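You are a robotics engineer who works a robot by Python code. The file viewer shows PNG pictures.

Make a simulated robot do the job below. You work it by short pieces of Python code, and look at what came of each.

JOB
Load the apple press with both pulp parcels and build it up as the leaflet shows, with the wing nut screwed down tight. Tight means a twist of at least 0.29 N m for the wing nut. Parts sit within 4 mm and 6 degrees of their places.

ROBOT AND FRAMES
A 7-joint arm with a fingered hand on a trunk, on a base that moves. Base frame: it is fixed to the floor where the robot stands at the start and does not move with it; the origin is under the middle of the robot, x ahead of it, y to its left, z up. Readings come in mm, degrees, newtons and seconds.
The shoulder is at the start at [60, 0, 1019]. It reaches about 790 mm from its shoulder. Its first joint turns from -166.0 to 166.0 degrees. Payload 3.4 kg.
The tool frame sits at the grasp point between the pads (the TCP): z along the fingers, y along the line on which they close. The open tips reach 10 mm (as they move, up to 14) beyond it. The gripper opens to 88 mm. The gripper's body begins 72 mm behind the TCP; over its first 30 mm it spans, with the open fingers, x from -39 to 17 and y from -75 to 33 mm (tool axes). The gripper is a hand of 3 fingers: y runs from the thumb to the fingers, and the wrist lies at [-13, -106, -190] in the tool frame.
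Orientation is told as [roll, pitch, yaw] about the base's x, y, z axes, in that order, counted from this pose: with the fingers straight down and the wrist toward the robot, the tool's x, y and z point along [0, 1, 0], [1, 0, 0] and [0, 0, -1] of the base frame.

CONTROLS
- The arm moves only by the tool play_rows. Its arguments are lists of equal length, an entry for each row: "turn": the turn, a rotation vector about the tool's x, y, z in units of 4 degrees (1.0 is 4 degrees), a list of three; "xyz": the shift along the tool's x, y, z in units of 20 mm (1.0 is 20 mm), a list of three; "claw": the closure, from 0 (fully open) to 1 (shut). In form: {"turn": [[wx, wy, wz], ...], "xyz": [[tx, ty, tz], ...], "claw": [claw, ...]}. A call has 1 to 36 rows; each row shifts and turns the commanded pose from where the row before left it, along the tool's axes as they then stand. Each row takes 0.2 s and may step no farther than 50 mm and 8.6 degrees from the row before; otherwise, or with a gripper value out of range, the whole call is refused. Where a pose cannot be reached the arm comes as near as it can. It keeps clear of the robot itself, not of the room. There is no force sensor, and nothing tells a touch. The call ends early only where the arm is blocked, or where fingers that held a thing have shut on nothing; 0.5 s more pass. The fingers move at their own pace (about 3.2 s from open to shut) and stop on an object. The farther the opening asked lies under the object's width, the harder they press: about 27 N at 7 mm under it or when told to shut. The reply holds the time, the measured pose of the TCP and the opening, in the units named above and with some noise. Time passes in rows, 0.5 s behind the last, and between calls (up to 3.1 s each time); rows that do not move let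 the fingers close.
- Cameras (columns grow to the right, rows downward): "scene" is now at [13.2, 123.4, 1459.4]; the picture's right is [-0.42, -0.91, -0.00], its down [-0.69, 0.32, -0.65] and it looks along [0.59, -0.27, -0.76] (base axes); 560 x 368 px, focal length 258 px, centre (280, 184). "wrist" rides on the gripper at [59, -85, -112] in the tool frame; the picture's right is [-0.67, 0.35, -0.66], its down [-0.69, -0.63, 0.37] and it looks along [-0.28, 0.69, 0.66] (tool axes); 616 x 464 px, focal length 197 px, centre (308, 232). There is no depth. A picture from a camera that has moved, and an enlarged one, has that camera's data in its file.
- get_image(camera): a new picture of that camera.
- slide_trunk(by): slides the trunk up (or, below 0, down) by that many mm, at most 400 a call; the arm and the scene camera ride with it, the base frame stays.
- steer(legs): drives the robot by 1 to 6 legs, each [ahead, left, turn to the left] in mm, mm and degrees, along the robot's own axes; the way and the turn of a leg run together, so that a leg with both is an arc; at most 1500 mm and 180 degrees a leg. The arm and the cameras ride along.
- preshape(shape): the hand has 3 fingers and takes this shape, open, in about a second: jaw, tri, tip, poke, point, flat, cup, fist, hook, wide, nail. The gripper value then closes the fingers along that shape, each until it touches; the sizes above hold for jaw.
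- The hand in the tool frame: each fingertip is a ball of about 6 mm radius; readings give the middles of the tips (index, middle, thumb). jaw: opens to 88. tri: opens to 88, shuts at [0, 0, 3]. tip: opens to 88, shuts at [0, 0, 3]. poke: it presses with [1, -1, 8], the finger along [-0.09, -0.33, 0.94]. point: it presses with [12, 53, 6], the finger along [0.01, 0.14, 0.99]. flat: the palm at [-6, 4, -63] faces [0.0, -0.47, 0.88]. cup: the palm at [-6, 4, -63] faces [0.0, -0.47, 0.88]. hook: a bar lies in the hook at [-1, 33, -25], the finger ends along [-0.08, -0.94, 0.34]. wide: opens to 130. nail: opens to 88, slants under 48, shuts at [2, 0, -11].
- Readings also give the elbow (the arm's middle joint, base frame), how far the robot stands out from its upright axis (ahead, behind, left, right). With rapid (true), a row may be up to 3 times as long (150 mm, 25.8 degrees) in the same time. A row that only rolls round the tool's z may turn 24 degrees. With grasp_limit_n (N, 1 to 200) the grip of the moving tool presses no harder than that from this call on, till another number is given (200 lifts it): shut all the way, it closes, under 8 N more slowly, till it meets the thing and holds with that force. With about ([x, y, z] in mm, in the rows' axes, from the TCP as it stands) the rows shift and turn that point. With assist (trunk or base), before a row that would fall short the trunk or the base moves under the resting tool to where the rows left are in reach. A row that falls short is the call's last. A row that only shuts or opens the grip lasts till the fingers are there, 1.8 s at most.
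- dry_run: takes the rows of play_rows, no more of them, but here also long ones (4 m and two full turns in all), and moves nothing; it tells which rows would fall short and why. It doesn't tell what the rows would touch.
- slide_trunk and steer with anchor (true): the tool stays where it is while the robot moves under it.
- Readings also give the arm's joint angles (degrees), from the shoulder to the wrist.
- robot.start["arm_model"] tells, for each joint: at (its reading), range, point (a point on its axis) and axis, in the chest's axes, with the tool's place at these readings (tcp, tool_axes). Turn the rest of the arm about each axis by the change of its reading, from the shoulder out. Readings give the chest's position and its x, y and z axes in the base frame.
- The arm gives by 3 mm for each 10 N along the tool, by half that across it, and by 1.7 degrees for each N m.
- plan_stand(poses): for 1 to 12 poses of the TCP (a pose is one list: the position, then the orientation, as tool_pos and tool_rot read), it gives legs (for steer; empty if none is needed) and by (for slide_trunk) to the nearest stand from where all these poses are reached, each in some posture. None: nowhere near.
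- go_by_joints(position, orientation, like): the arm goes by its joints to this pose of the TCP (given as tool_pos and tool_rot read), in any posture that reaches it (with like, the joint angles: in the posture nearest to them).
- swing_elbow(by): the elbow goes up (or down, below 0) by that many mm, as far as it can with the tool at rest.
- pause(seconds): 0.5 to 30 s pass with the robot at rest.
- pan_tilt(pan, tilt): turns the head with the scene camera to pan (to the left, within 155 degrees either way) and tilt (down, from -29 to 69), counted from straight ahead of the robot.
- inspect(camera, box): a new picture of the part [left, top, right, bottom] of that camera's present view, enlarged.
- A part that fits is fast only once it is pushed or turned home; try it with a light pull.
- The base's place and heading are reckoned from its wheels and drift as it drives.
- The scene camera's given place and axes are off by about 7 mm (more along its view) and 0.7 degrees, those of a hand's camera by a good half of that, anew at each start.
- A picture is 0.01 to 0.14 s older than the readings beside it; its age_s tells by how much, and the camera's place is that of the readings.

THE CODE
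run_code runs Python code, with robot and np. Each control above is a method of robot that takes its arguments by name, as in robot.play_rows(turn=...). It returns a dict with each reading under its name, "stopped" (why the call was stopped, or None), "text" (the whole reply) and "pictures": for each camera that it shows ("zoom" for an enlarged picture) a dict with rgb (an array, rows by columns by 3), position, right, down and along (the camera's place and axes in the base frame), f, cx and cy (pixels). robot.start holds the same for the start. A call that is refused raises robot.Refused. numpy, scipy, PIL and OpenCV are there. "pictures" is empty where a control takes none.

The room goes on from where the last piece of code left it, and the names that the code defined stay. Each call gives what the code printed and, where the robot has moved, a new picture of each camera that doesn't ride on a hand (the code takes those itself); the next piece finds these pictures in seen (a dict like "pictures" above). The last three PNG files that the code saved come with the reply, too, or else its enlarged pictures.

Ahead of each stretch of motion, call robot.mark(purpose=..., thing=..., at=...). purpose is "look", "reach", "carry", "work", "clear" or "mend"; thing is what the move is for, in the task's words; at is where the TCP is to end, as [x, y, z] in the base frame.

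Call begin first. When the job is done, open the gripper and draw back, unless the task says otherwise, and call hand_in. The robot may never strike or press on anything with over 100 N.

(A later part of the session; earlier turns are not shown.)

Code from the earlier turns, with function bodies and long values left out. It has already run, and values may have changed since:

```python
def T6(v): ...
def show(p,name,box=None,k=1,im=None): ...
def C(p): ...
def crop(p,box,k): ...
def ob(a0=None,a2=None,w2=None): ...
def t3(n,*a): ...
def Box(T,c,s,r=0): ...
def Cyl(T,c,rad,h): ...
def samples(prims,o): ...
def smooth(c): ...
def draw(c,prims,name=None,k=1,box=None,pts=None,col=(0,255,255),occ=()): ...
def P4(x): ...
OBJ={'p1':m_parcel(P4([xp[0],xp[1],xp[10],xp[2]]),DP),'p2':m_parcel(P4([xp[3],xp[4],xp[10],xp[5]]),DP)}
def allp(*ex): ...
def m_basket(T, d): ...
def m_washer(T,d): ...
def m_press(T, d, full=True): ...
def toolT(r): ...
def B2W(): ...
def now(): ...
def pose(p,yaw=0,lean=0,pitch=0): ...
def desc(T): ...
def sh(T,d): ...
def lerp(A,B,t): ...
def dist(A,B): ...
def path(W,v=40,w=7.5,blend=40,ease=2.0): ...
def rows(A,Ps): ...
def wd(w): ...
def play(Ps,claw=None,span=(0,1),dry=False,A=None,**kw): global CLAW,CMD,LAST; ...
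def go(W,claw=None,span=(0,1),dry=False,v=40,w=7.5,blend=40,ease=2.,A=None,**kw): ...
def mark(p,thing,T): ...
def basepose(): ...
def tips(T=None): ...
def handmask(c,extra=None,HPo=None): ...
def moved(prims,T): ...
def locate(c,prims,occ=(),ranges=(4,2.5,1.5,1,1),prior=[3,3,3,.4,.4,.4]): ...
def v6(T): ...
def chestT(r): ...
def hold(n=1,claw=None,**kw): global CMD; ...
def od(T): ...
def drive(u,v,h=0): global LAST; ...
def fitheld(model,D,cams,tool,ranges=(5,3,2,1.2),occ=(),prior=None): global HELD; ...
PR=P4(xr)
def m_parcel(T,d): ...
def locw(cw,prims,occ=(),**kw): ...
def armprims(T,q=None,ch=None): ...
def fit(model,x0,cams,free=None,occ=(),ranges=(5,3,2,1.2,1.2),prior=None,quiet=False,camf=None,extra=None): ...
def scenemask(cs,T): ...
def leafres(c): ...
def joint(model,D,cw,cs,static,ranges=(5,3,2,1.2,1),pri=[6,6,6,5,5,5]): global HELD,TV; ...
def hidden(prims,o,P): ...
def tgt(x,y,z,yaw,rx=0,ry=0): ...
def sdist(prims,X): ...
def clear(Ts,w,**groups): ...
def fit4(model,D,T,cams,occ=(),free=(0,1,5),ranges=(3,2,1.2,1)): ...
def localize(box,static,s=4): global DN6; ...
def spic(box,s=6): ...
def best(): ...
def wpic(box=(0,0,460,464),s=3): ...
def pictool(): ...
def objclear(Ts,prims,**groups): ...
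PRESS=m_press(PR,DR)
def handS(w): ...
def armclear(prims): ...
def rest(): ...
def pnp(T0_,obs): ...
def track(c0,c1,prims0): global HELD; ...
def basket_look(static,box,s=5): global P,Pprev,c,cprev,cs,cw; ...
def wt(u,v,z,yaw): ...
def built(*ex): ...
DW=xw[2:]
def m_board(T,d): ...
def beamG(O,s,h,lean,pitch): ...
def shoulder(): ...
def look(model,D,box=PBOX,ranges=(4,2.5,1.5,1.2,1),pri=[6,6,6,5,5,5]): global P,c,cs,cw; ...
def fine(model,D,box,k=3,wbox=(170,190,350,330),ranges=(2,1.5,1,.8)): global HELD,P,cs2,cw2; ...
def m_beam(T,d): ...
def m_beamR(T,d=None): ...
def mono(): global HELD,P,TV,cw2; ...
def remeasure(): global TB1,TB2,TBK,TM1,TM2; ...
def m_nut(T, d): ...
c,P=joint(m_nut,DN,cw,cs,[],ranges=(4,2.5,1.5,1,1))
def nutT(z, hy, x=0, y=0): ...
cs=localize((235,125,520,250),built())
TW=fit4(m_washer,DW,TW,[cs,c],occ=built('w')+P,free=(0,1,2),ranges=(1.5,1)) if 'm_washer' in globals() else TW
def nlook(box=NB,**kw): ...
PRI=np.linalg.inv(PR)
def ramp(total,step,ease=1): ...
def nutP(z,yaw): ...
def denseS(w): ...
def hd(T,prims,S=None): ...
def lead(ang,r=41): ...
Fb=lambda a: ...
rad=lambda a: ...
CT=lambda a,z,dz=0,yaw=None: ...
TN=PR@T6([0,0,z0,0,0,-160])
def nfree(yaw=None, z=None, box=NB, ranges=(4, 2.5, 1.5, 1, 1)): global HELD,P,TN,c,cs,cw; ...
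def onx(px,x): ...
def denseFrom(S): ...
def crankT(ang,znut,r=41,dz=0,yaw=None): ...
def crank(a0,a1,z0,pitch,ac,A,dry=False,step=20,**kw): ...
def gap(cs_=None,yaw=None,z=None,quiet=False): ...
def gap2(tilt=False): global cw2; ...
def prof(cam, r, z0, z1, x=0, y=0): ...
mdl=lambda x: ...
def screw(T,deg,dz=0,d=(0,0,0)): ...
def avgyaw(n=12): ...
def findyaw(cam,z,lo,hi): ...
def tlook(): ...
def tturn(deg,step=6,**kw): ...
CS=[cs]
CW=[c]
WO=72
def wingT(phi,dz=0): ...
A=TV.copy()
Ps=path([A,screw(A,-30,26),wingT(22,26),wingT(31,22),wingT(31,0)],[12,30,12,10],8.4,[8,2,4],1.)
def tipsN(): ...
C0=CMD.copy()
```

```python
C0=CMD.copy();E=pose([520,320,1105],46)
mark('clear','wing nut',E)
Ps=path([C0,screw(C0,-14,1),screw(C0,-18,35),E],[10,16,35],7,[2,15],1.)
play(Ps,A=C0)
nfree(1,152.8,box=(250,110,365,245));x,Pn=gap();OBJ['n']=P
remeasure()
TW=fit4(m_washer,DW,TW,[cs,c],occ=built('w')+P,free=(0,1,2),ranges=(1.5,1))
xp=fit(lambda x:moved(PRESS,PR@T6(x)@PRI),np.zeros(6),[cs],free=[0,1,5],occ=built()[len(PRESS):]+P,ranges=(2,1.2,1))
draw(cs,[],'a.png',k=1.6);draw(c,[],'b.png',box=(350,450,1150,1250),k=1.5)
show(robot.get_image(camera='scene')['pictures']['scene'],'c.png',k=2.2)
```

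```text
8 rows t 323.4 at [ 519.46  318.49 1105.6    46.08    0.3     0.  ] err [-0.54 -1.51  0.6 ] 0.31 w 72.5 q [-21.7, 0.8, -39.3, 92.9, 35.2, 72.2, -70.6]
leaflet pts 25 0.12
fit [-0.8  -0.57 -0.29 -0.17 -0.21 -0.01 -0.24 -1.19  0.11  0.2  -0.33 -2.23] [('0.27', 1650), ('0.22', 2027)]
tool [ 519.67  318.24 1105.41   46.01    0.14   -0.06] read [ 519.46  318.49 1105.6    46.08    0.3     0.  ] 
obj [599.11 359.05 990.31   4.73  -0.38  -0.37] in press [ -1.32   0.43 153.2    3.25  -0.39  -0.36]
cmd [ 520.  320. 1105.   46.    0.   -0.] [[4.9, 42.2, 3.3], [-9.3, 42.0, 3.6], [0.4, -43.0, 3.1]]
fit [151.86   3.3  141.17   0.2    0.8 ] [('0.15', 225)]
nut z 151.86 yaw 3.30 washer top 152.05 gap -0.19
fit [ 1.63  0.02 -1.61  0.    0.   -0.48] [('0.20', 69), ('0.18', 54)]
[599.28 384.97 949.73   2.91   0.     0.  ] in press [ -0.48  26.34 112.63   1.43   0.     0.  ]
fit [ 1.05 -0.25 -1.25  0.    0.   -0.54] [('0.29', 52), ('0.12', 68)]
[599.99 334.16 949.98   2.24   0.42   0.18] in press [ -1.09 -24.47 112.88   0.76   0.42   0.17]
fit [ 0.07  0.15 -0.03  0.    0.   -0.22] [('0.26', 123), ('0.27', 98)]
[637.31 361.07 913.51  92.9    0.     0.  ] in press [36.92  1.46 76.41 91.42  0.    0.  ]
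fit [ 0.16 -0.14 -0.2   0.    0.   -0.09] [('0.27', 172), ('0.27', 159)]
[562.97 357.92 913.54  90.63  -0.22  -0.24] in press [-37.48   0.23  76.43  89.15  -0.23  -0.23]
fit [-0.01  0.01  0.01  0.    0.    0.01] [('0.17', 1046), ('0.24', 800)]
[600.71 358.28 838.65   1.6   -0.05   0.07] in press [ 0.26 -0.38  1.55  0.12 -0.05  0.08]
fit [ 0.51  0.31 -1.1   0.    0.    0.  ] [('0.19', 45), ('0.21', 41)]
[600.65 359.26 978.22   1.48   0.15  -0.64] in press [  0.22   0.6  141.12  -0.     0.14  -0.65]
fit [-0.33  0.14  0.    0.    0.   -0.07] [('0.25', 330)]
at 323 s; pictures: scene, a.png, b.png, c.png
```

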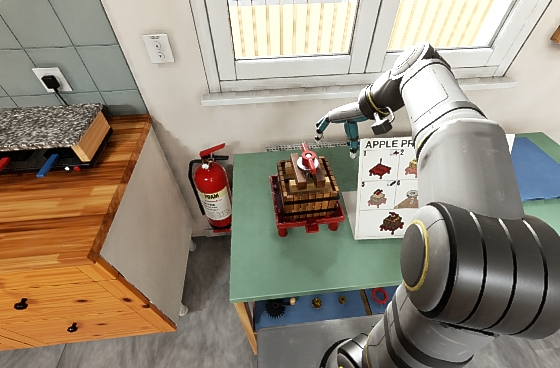

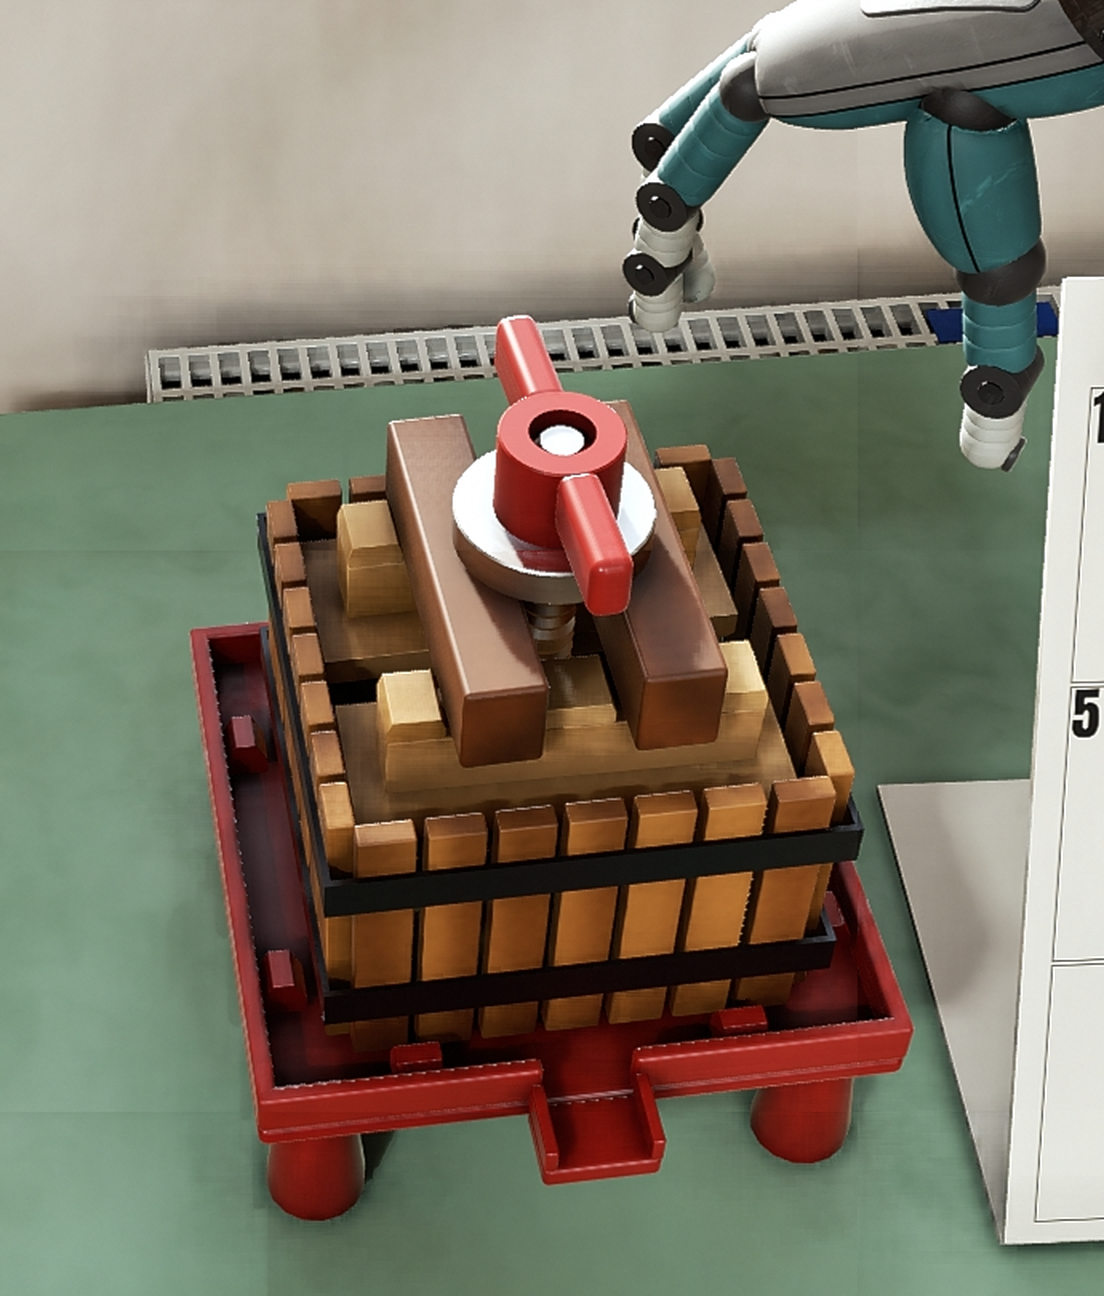

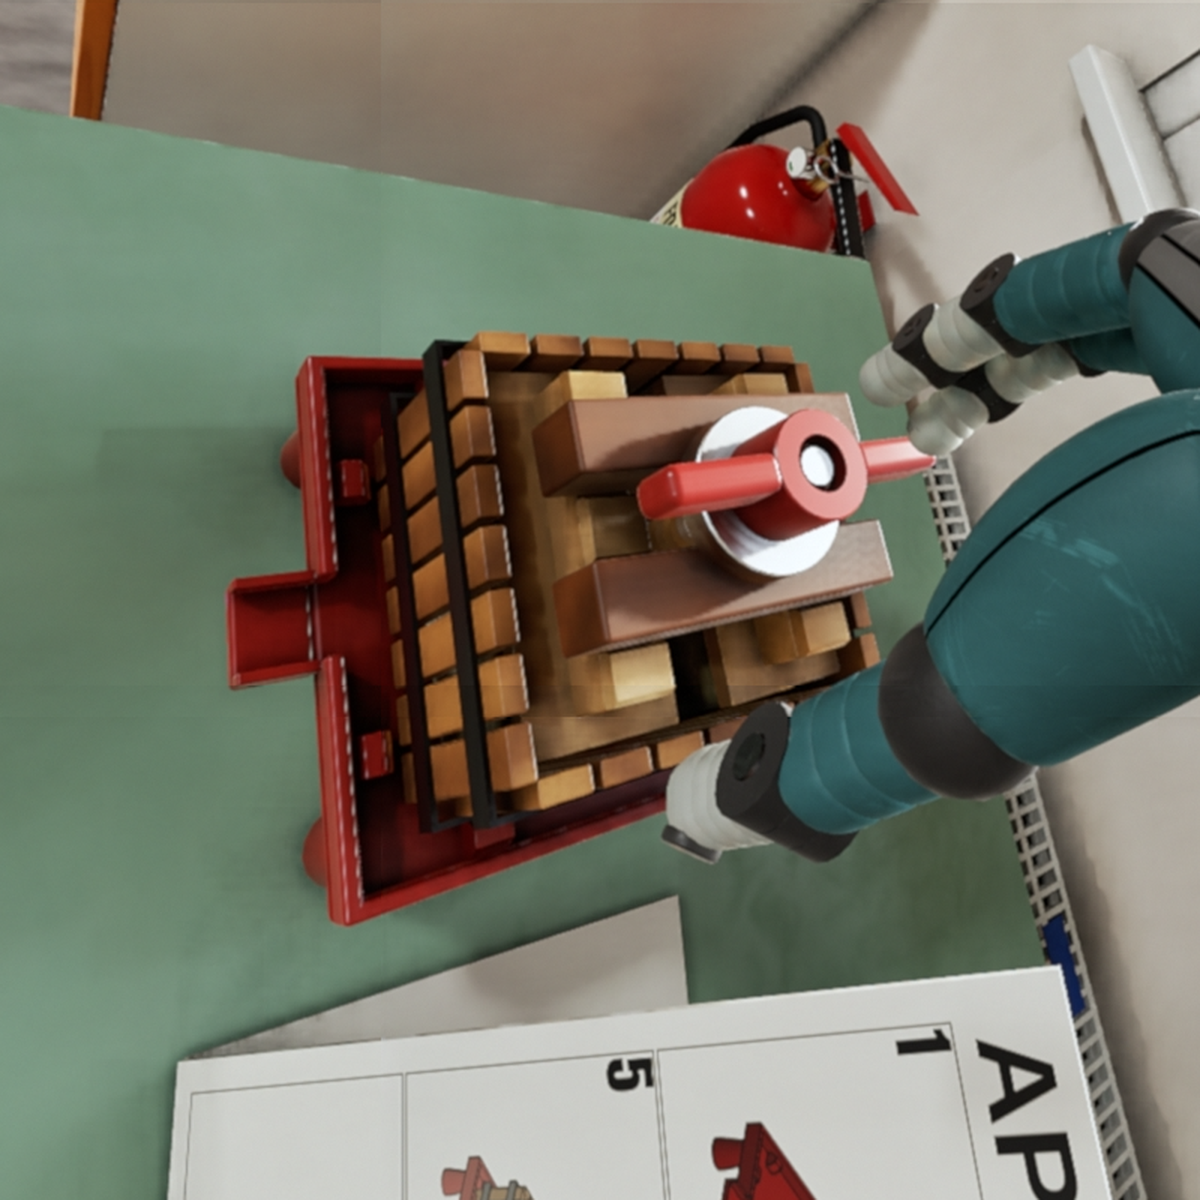

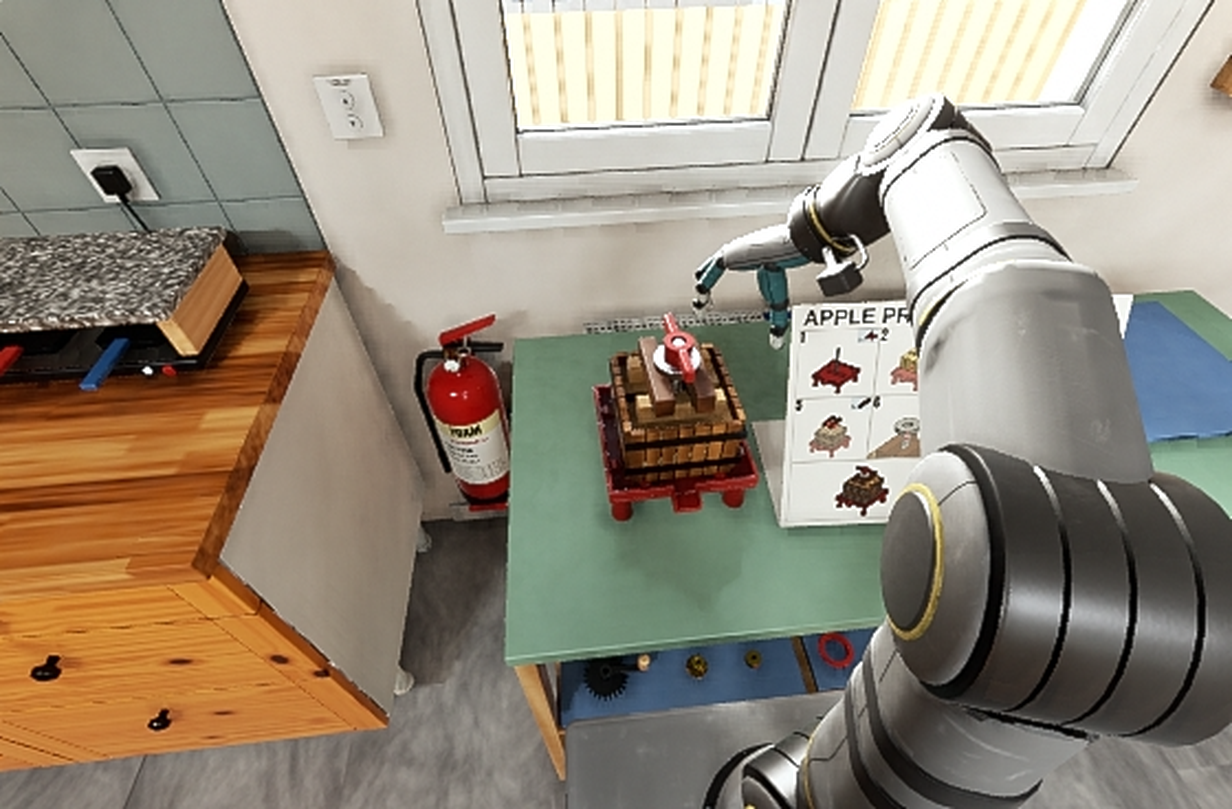

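Request:
hand_in()

```text
Handed in.
```

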